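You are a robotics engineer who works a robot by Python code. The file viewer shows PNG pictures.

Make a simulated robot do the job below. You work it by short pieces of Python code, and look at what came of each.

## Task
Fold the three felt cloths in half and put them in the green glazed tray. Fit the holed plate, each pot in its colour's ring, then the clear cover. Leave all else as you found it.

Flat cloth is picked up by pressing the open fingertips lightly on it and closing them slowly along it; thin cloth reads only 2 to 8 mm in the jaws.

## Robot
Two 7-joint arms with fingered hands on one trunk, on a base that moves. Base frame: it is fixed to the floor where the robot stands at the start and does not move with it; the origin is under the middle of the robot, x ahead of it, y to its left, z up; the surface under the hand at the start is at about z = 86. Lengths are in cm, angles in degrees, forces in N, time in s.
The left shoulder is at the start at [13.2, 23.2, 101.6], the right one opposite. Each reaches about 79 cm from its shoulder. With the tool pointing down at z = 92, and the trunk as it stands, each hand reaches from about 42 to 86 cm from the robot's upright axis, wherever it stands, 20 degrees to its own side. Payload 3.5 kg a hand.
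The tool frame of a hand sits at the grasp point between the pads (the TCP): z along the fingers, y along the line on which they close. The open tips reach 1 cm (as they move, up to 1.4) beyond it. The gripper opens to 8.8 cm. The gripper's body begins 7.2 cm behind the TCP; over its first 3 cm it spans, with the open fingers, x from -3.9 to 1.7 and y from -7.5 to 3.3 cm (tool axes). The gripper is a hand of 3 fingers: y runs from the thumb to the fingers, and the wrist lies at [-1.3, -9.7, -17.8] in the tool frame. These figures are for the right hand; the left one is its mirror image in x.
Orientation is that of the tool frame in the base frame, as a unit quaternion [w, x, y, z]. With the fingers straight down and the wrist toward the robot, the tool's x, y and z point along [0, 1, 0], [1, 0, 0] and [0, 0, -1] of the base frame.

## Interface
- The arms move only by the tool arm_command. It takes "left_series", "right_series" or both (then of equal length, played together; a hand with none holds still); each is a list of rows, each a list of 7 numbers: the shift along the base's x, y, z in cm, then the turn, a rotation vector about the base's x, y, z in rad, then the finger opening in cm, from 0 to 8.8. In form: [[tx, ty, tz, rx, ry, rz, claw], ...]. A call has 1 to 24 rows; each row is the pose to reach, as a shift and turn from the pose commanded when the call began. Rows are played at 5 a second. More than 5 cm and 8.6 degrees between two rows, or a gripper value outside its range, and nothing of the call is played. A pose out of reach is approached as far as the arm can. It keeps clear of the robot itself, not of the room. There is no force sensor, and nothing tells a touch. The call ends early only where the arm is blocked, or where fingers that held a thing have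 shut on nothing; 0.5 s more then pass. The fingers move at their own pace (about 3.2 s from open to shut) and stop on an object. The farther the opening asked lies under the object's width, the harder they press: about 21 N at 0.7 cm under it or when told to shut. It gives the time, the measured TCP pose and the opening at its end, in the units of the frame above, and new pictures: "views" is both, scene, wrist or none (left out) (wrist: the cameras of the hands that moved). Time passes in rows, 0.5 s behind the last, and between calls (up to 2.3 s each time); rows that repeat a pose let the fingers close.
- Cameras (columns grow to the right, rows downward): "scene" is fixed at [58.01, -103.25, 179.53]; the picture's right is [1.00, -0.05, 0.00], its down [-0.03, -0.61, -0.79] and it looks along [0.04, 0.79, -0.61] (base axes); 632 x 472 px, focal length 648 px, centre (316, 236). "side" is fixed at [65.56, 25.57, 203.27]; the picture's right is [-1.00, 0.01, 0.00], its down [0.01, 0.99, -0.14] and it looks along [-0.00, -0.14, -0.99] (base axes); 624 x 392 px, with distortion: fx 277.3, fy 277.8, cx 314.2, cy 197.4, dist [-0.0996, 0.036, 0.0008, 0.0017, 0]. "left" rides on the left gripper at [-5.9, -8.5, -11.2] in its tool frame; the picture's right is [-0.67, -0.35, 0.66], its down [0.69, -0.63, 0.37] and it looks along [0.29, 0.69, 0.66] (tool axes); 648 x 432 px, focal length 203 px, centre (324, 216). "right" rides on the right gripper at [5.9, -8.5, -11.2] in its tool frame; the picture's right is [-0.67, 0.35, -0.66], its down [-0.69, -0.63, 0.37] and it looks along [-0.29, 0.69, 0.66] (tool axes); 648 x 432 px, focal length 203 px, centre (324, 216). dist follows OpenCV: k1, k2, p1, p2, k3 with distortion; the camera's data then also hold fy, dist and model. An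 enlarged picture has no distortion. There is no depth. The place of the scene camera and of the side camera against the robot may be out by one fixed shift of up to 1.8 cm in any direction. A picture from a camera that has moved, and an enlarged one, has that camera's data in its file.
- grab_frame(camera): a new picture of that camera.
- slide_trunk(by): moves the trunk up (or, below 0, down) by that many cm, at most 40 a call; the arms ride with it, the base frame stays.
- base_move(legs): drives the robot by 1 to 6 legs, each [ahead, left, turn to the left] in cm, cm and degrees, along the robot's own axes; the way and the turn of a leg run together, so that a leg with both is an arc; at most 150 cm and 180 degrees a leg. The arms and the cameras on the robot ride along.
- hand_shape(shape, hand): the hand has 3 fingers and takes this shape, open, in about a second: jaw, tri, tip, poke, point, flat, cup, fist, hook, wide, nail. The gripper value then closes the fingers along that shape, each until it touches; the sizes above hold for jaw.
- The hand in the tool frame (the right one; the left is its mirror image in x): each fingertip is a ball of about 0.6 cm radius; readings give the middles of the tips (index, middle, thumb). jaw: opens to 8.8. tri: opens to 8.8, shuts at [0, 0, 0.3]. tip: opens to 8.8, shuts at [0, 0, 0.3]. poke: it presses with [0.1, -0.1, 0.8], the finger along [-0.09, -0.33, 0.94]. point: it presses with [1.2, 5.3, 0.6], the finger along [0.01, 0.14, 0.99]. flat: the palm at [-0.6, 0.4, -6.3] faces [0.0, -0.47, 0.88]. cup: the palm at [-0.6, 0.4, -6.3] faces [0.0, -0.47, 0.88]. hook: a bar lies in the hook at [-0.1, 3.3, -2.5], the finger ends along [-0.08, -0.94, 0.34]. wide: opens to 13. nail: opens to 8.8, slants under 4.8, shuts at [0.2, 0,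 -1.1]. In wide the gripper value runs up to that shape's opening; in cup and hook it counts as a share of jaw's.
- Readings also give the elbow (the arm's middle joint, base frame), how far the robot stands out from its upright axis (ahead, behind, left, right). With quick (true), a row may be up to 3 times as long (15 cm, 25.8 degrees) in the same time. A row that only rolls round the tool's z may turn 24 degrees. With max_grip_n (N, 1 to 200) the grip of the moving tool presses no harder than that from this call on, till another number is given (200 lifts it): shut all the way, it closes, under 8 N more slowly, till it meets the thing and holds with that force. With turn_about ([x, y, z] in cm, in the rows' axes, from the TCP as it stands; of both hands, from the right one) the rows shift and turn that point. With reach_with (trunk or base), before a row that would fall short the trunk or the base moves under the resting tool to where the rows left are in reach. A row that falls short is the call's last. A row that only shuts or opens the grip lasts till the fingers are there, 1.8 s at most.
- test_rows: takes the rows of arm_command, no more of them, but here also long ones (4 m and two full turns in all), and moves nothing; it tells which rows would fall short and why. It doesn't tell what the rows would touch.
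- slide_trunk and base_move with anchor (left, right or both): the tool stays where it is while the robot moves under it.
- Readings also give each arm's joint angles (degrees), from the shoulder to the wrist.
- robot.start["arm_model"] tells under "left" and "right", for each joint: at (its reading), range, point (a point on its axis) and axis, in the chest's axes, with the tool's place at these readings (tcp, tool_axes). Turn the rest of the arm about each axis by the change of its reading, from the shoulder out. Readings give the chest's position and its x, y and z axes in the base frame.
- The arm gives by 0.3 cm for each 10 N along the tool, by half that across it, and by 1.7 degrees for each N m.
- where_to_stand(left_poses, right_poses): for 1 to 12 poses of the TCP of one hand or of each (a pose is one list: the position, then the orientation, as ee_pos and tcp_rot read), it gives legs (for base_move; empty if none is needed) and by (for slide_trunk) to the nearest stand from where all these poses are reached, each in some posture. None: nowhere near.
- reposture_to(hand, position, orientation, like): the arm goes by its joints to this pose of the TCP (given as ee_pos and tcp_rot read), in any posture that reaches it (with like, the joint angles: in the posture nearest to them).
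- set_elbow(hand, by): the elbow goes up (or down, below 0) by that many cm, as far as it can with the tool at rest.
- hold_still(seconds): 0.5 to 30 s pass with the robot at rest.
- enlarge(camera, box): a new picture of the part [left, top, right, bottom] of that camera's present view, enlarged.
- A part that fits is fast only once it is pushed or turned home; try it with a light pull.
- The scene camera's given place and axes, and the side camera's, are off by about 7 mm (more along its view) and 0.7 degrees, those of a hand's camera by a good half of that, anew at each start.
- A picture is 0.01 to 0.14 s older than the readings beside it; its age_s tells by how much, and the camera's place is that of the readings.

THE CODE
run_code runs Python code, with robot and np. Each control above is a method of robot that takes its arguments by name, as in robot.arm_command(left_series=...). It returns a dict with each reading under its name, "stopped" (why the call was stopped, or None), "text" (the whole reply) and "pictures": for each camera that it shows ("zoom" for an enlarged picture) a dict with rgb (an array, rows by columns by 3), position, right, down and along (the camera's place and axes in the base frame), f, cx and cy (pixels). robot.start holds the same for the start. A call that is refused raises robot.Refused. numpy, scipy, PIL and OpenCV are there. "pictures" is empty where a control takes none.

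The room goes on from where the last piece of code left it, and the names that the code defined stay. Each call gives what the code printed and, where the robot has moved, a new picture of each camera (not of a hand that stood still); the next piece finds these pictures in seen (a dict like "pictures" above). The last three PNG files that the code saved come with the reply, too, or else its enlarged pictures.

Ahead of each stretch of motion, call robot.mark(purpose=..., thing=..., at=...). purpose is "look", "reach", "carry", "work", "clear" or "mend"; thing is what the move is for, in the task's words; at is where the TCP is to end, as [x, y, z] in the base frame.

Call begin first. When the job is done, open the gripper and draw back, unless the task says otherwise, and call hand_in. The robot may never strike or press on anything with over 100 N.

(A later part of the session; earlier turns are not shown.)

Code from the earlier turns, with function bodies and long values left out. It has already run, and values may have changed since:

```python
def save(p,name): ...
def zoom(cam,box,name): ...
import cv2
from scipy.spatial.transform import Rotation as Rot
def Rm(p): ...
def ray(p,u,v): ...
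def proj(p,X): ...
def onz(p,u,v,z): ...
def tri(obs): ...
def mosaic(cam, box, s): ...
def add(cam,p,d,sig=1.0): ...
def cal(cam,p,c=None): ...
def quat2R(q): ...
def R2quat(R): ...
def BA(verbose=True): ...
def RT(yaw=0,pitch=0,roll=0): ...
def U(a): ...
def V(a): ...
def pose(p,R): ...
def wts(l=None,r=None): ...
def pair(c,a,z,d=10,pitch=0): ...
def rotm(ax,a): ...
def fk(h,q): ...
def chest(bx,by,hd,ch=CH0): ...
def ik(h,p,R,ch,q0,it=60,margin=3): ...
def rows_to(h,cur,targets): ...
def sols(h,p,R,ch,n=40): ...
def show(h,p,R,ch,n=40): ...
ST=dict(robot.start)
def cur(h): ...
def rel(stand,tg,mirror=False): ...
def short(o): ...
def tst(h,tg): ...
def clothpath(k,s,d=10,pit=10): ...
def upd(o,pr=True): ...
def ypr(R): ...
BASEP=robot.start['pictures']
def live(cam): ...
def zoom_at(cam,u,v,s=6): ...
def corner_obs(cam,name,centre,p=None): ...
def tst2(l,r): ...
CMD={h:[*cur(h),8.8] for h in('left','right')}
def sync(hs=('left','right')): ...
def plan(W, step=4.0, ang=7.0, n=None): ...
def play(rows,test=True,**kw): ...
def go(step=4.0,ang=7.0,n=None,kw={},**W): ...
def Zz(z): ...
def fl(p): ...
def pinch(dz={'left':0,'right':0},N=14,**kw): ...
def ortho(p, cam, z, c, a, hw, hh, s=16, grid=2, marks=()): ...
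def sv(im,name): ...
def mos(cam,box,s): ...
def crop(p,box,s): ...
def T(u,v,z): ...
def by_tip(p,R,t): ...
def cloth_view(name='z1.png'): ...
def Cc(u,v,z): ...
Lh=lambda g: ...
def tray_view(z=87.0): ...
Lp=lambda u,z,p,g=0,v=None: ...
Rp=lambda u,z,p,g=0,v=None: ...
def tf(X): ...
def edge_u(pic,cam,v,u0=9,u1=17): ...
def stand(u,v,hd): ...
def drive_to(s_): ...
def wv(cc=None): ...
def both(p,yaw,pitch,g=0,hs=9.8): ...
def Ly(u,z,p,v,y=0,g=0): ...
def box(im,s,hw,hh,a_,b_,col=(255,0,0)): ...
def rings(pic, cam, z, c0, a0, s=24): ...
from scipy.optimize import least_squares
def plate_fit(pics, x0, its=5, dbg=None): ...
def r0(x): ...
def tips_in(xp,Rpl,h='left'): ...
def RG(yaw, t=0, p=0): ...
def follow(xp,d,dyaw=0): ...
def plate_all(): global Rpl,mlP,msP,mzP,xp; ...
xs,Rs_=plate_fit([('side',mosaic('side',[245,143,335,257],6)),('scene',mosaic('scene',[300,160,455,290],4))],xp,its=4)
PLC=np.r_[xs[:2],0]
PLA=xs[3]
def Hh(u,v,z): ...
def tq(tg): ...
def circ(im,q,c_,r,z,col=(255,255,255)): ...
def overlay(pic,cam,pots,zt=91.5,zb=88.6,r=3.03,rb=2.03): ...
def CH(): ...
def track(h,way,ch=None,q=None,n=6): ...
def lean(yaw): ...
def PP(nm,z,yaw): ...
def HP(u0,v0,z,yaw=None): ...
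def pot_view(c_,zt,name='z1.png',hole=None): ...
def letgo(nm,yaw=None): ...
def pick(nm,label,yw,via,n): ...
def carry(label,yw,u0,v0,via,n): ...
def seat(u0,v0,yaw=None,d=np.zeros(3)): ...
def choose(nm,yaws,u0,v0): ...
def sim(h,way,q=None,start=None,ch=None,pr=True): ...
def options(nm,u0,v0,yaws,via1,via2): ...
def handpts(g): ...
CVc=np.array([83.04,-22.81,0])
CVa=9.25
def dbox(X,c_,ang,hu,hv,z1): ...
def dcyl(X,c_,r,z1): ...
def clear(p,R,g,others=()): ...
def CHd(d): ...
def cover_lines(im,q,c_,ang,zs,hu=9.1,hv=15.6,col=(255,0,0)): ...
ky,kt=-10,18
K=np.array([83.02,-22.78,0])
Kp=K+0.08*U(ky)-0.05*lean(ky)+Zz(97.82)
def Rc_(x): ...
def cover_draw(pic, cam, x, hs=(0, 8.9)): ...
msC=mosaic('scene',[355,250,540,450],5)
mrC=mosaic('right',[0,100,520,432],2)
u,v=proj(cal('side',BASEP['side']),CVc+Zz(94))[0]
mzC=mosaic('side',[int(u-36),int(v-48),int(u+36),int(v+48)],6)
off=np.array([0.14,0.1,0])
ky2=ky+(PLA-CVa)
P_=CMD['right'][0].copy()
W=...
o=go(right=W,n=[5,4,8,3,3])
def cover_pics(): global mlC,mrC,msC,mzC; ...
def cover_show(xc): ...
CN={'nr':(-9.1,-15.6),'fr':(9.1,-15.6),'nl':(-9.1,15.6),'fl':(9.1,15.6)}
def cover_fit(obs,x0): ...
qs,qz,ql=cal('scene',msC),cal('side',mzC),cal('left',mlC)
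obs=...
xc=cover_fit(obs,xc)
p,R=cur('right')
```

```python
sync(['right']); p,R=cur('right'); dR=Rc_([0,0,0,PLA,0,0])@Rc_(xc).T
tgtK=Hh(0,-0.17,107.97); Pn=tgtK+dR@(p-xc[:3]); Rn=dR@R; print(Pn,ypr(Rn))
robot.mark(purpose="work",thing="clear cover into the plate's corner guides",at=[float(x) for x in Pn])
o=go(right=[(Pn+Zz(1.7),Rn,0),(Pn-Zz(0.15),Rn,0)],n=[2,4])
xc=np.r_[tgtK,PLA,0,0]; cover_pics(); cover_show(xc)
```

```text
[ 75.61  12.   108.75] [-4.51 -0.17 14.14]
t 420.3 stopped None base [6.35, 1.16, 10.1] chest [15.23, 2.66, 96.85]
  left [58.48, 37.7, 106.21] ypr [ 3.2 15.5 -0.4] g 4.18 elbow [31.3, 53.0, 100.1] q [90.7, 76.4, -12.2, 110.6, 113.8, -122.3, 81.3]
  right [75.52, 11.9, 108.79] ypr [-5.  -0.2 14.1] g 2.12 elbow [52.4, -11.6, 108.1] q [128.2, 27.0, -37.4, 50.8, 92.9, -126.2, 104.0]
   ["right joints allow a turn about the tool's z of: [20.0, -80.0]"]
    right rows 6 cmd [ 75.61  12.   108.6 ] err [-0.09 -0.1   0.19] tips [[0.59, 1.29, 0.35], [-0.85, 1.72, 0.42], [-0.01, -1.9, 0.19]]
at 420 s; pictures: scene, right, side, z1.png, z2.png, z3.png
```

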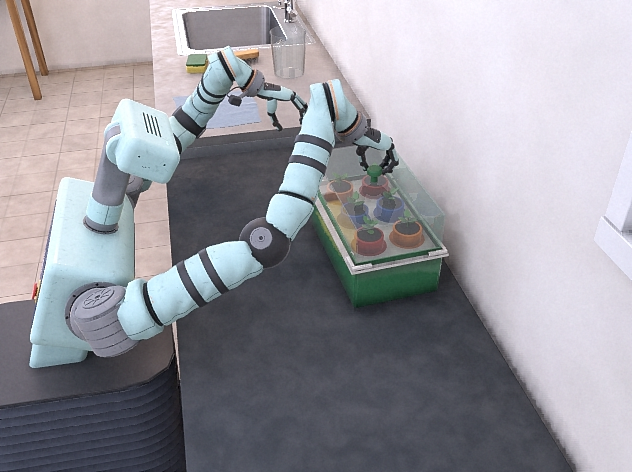

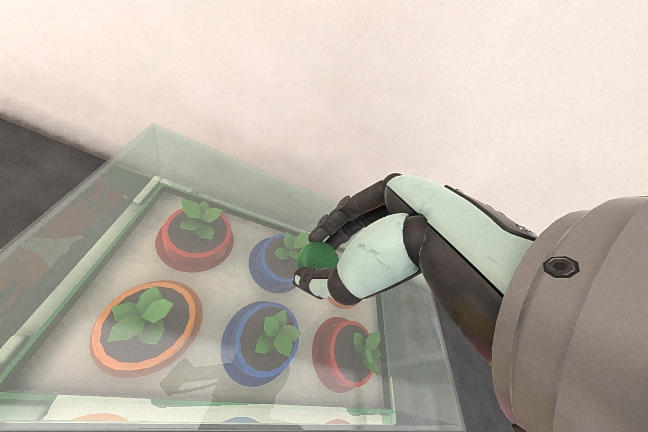

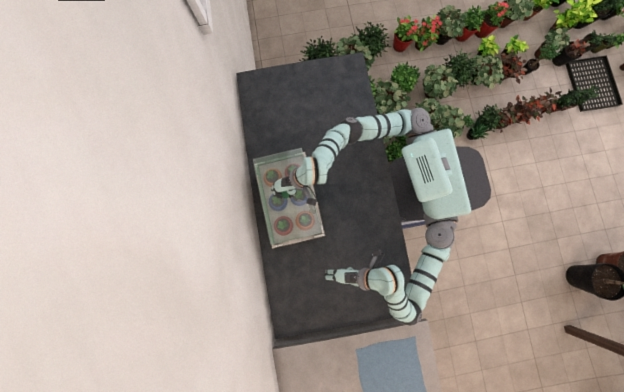

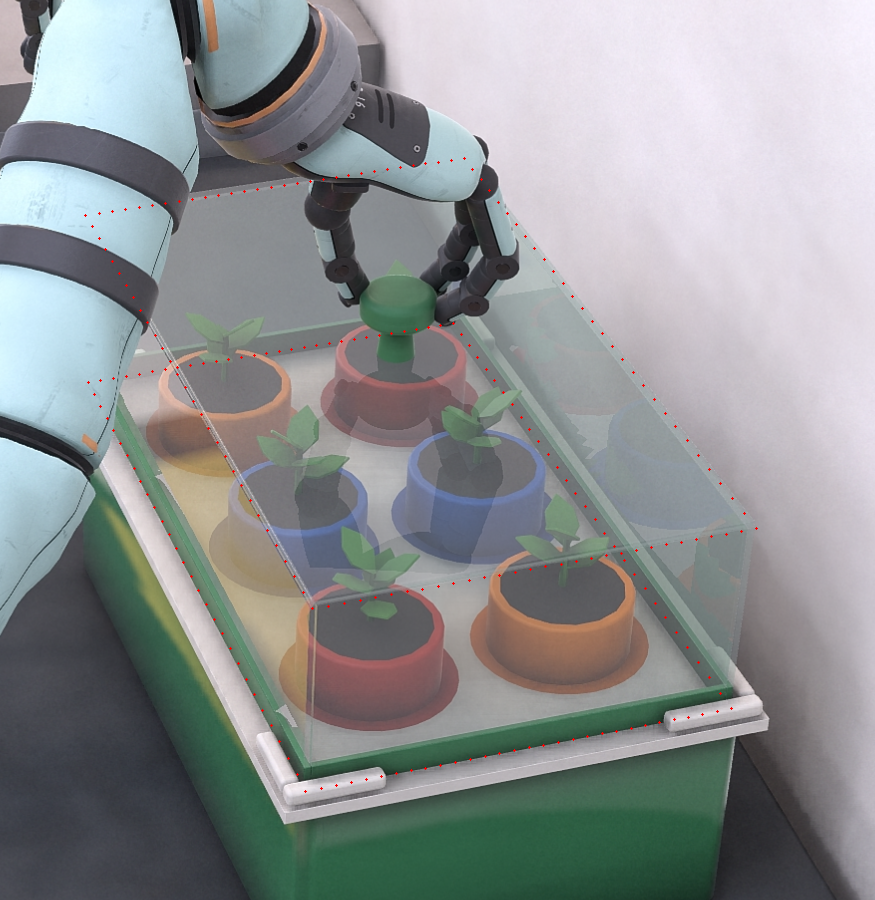

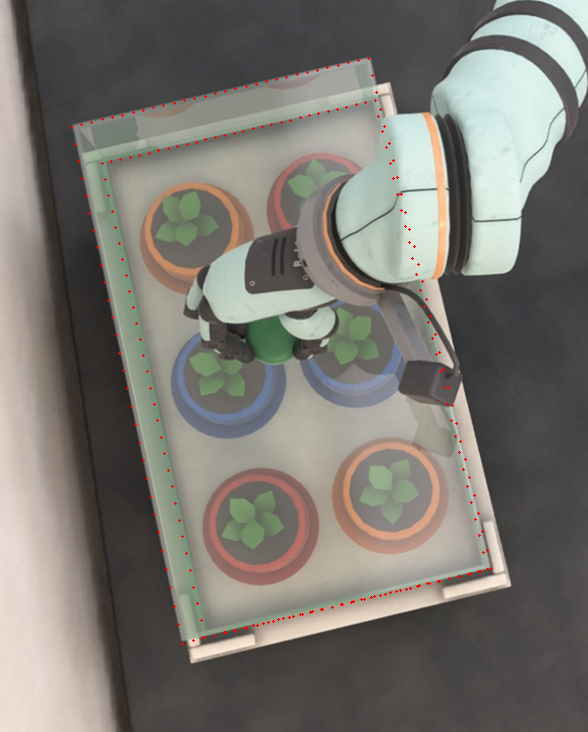

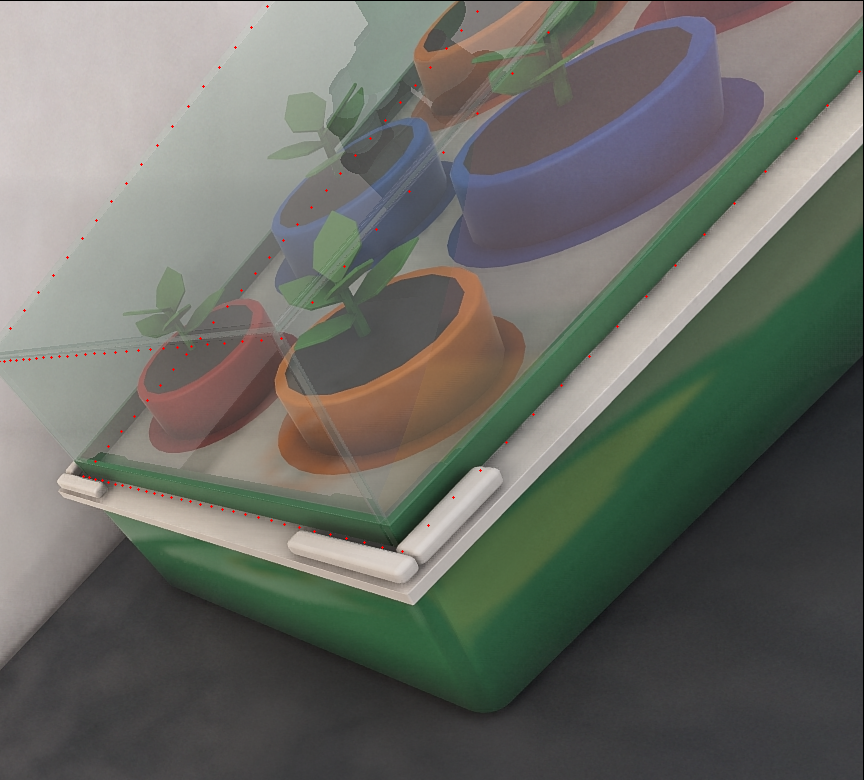

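```python
sync(['right']); P_,R_=CMD['right'][0].copy(),CMD['right'][1].copy(); end=np.array([60,-12,113.0])
robot.mark(purpose="clear",thing="clear cover",at=[float(x) for x in end])
o=go(right=[(P_,R_,4.8)],n=[1],kw=dict(max_grip_n=200))
o=go(right=[(P_+Zz(3.5)+0.8*lean(ky2),R_,5.6),(end,RG(-2,16,12),7.5)],n=[3,7])
cover_pics(); cover_show(xc)
xs,_=plate_fit([('side',mzC),('scene',msC)],xs,its=2)
save(msC,'z1.png'); save(mzC,'z2.png')
now=live('scene')['rgb'].astype(int); nows=live('side')['rgb']; 
sv(np.vstack([np.hstack([BASEP['scene']['rgb'],live('scene')['rgb']]),np.hstack([cv2.resize(np.asarray(BASEP['side']['rgb']),(632,397)),cv2.resize(np.asarray(nows),(632,397))])]).astype(np.uint8),'z3.png')
```

```text
t 422.4 stopped None base [6.35, 1.16, 10.1] chest [15.3, 2.66, 96.82]
  left [58.54, 37.7, 106.19] ypr [ 3.2 15.4 -0.4] g 4.18 elbow [31.3, 53.0, 100.1] q [90.8, 76.4, -12.3, 110.6, 113.9, -122.4, 81.4]
  right [75.54, 11.82, 108.55] ypr [-5.  -0.2 14.1] g 4.79 elbow [52.5, -11.7, 107.9] q [127.8, 27.3, -37.4, 51.6, 93.2, -126.6, 104.5]
   ["right joints allow a turn about the tool's z of: [20.0, -80.0]"]
    right rows 1 cmd [ 75.52  11.9  108.79] err [ 0.02 -0.08 -0.24] tips [[0.5, 3.0, 0.26], [-0.99, 3.03, 0.42], [-0.06, -3.0, 0.34]]
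t 426.2 stopped None base [6.35, 1.15, 10.1] chest [15.24, 2.55, 96.86]
  left [58.56, 37.61, 106.2] ypr [ 3.2 15.4 -0.4] g 4.18 elbow [31.3, 53.0, 100.0] q [90.6, 76.3, -12.2, 110.5, 113.7, -122.3, 81.2]
  right [59.94, -12.22, 112.79] ypr [-1.8 12.1 15.9] g 7.6 elbow [45.8, -38.8, 107.6] q [115.7, 81.3, -27.2, 114.1, 135.3, -135.9, 123.5]
   ["right joints allow a turn about the tool's z of: [50.0, -90.0]"]
    right rows 13 cmd [ 60. -12. 113.] err [-0.06 -0.22 -0.21] tips [[0.45, 4.32, 0.42], [-0.86, 4.38, 0.42], [-0.02, -4.39, 0.3]]
['side', 'scene'] pose [75.24 11.8  96.58 12.74 -3.99 -3.86] n 60 med 0.028
at 426 s; pictures: scene, right, side, z1.png, z2.png, z3.png
```

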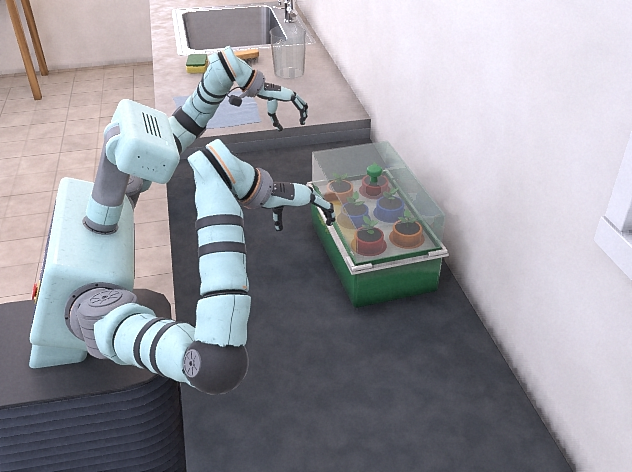

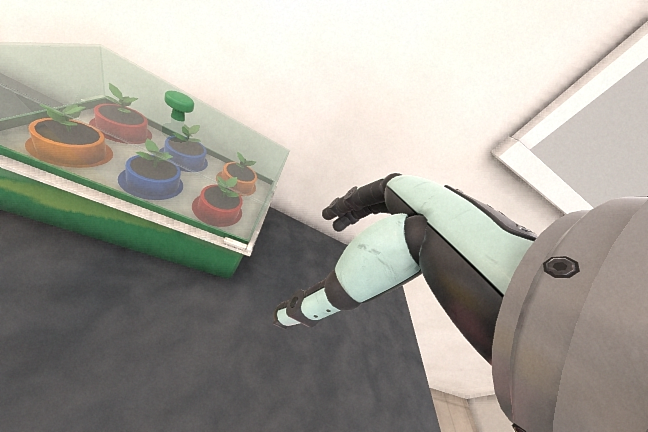

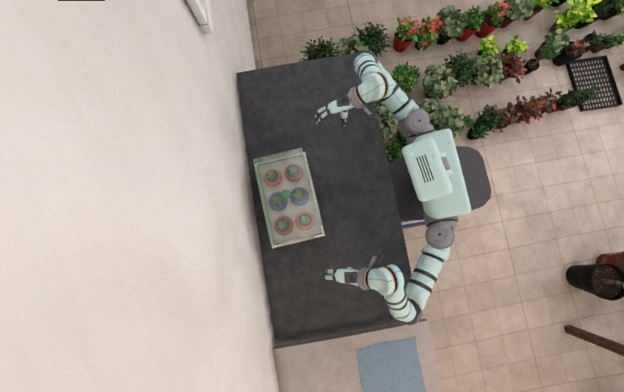

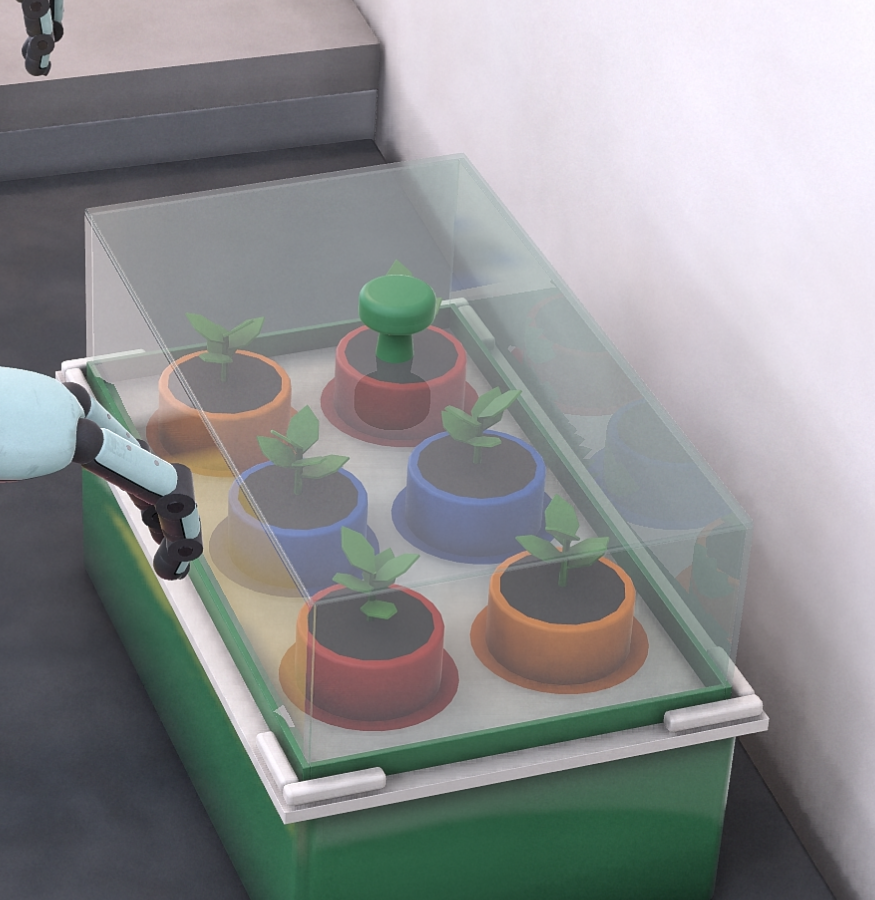

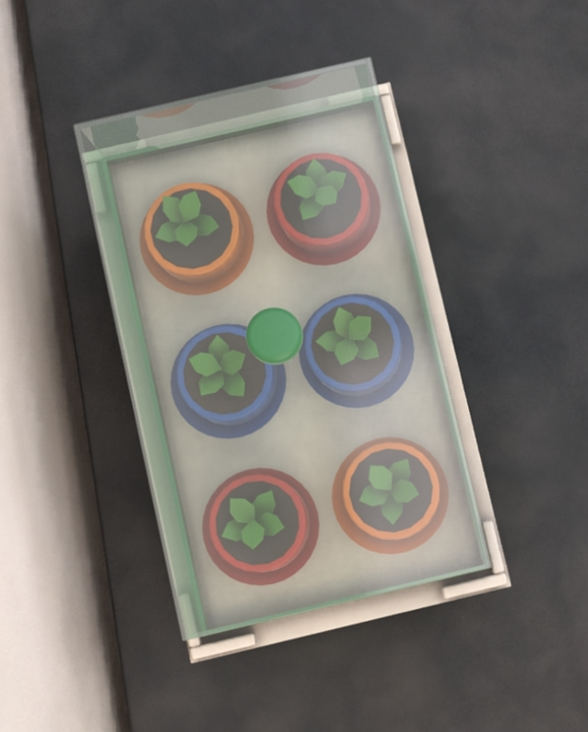

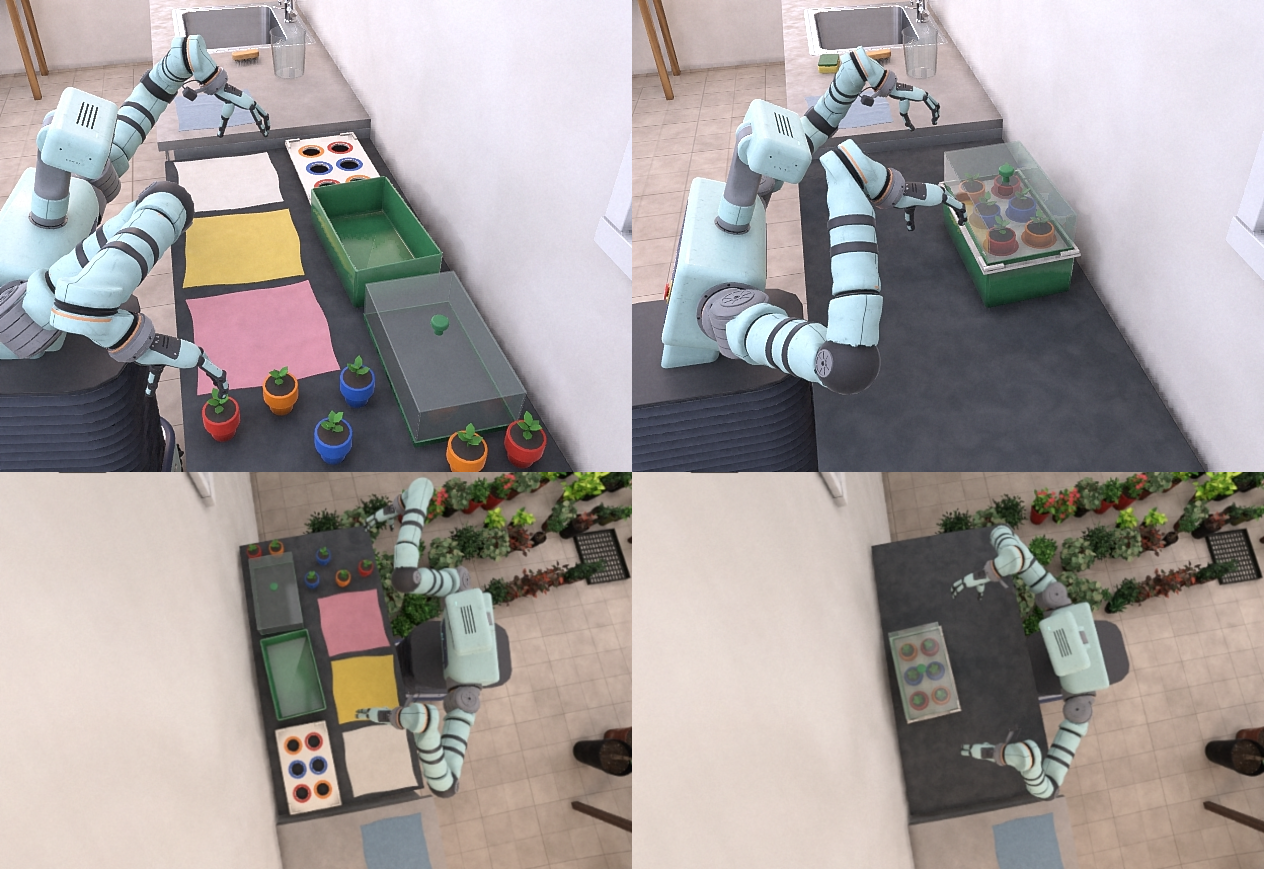

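Request:
hand_in()

```text
Handed in.
```

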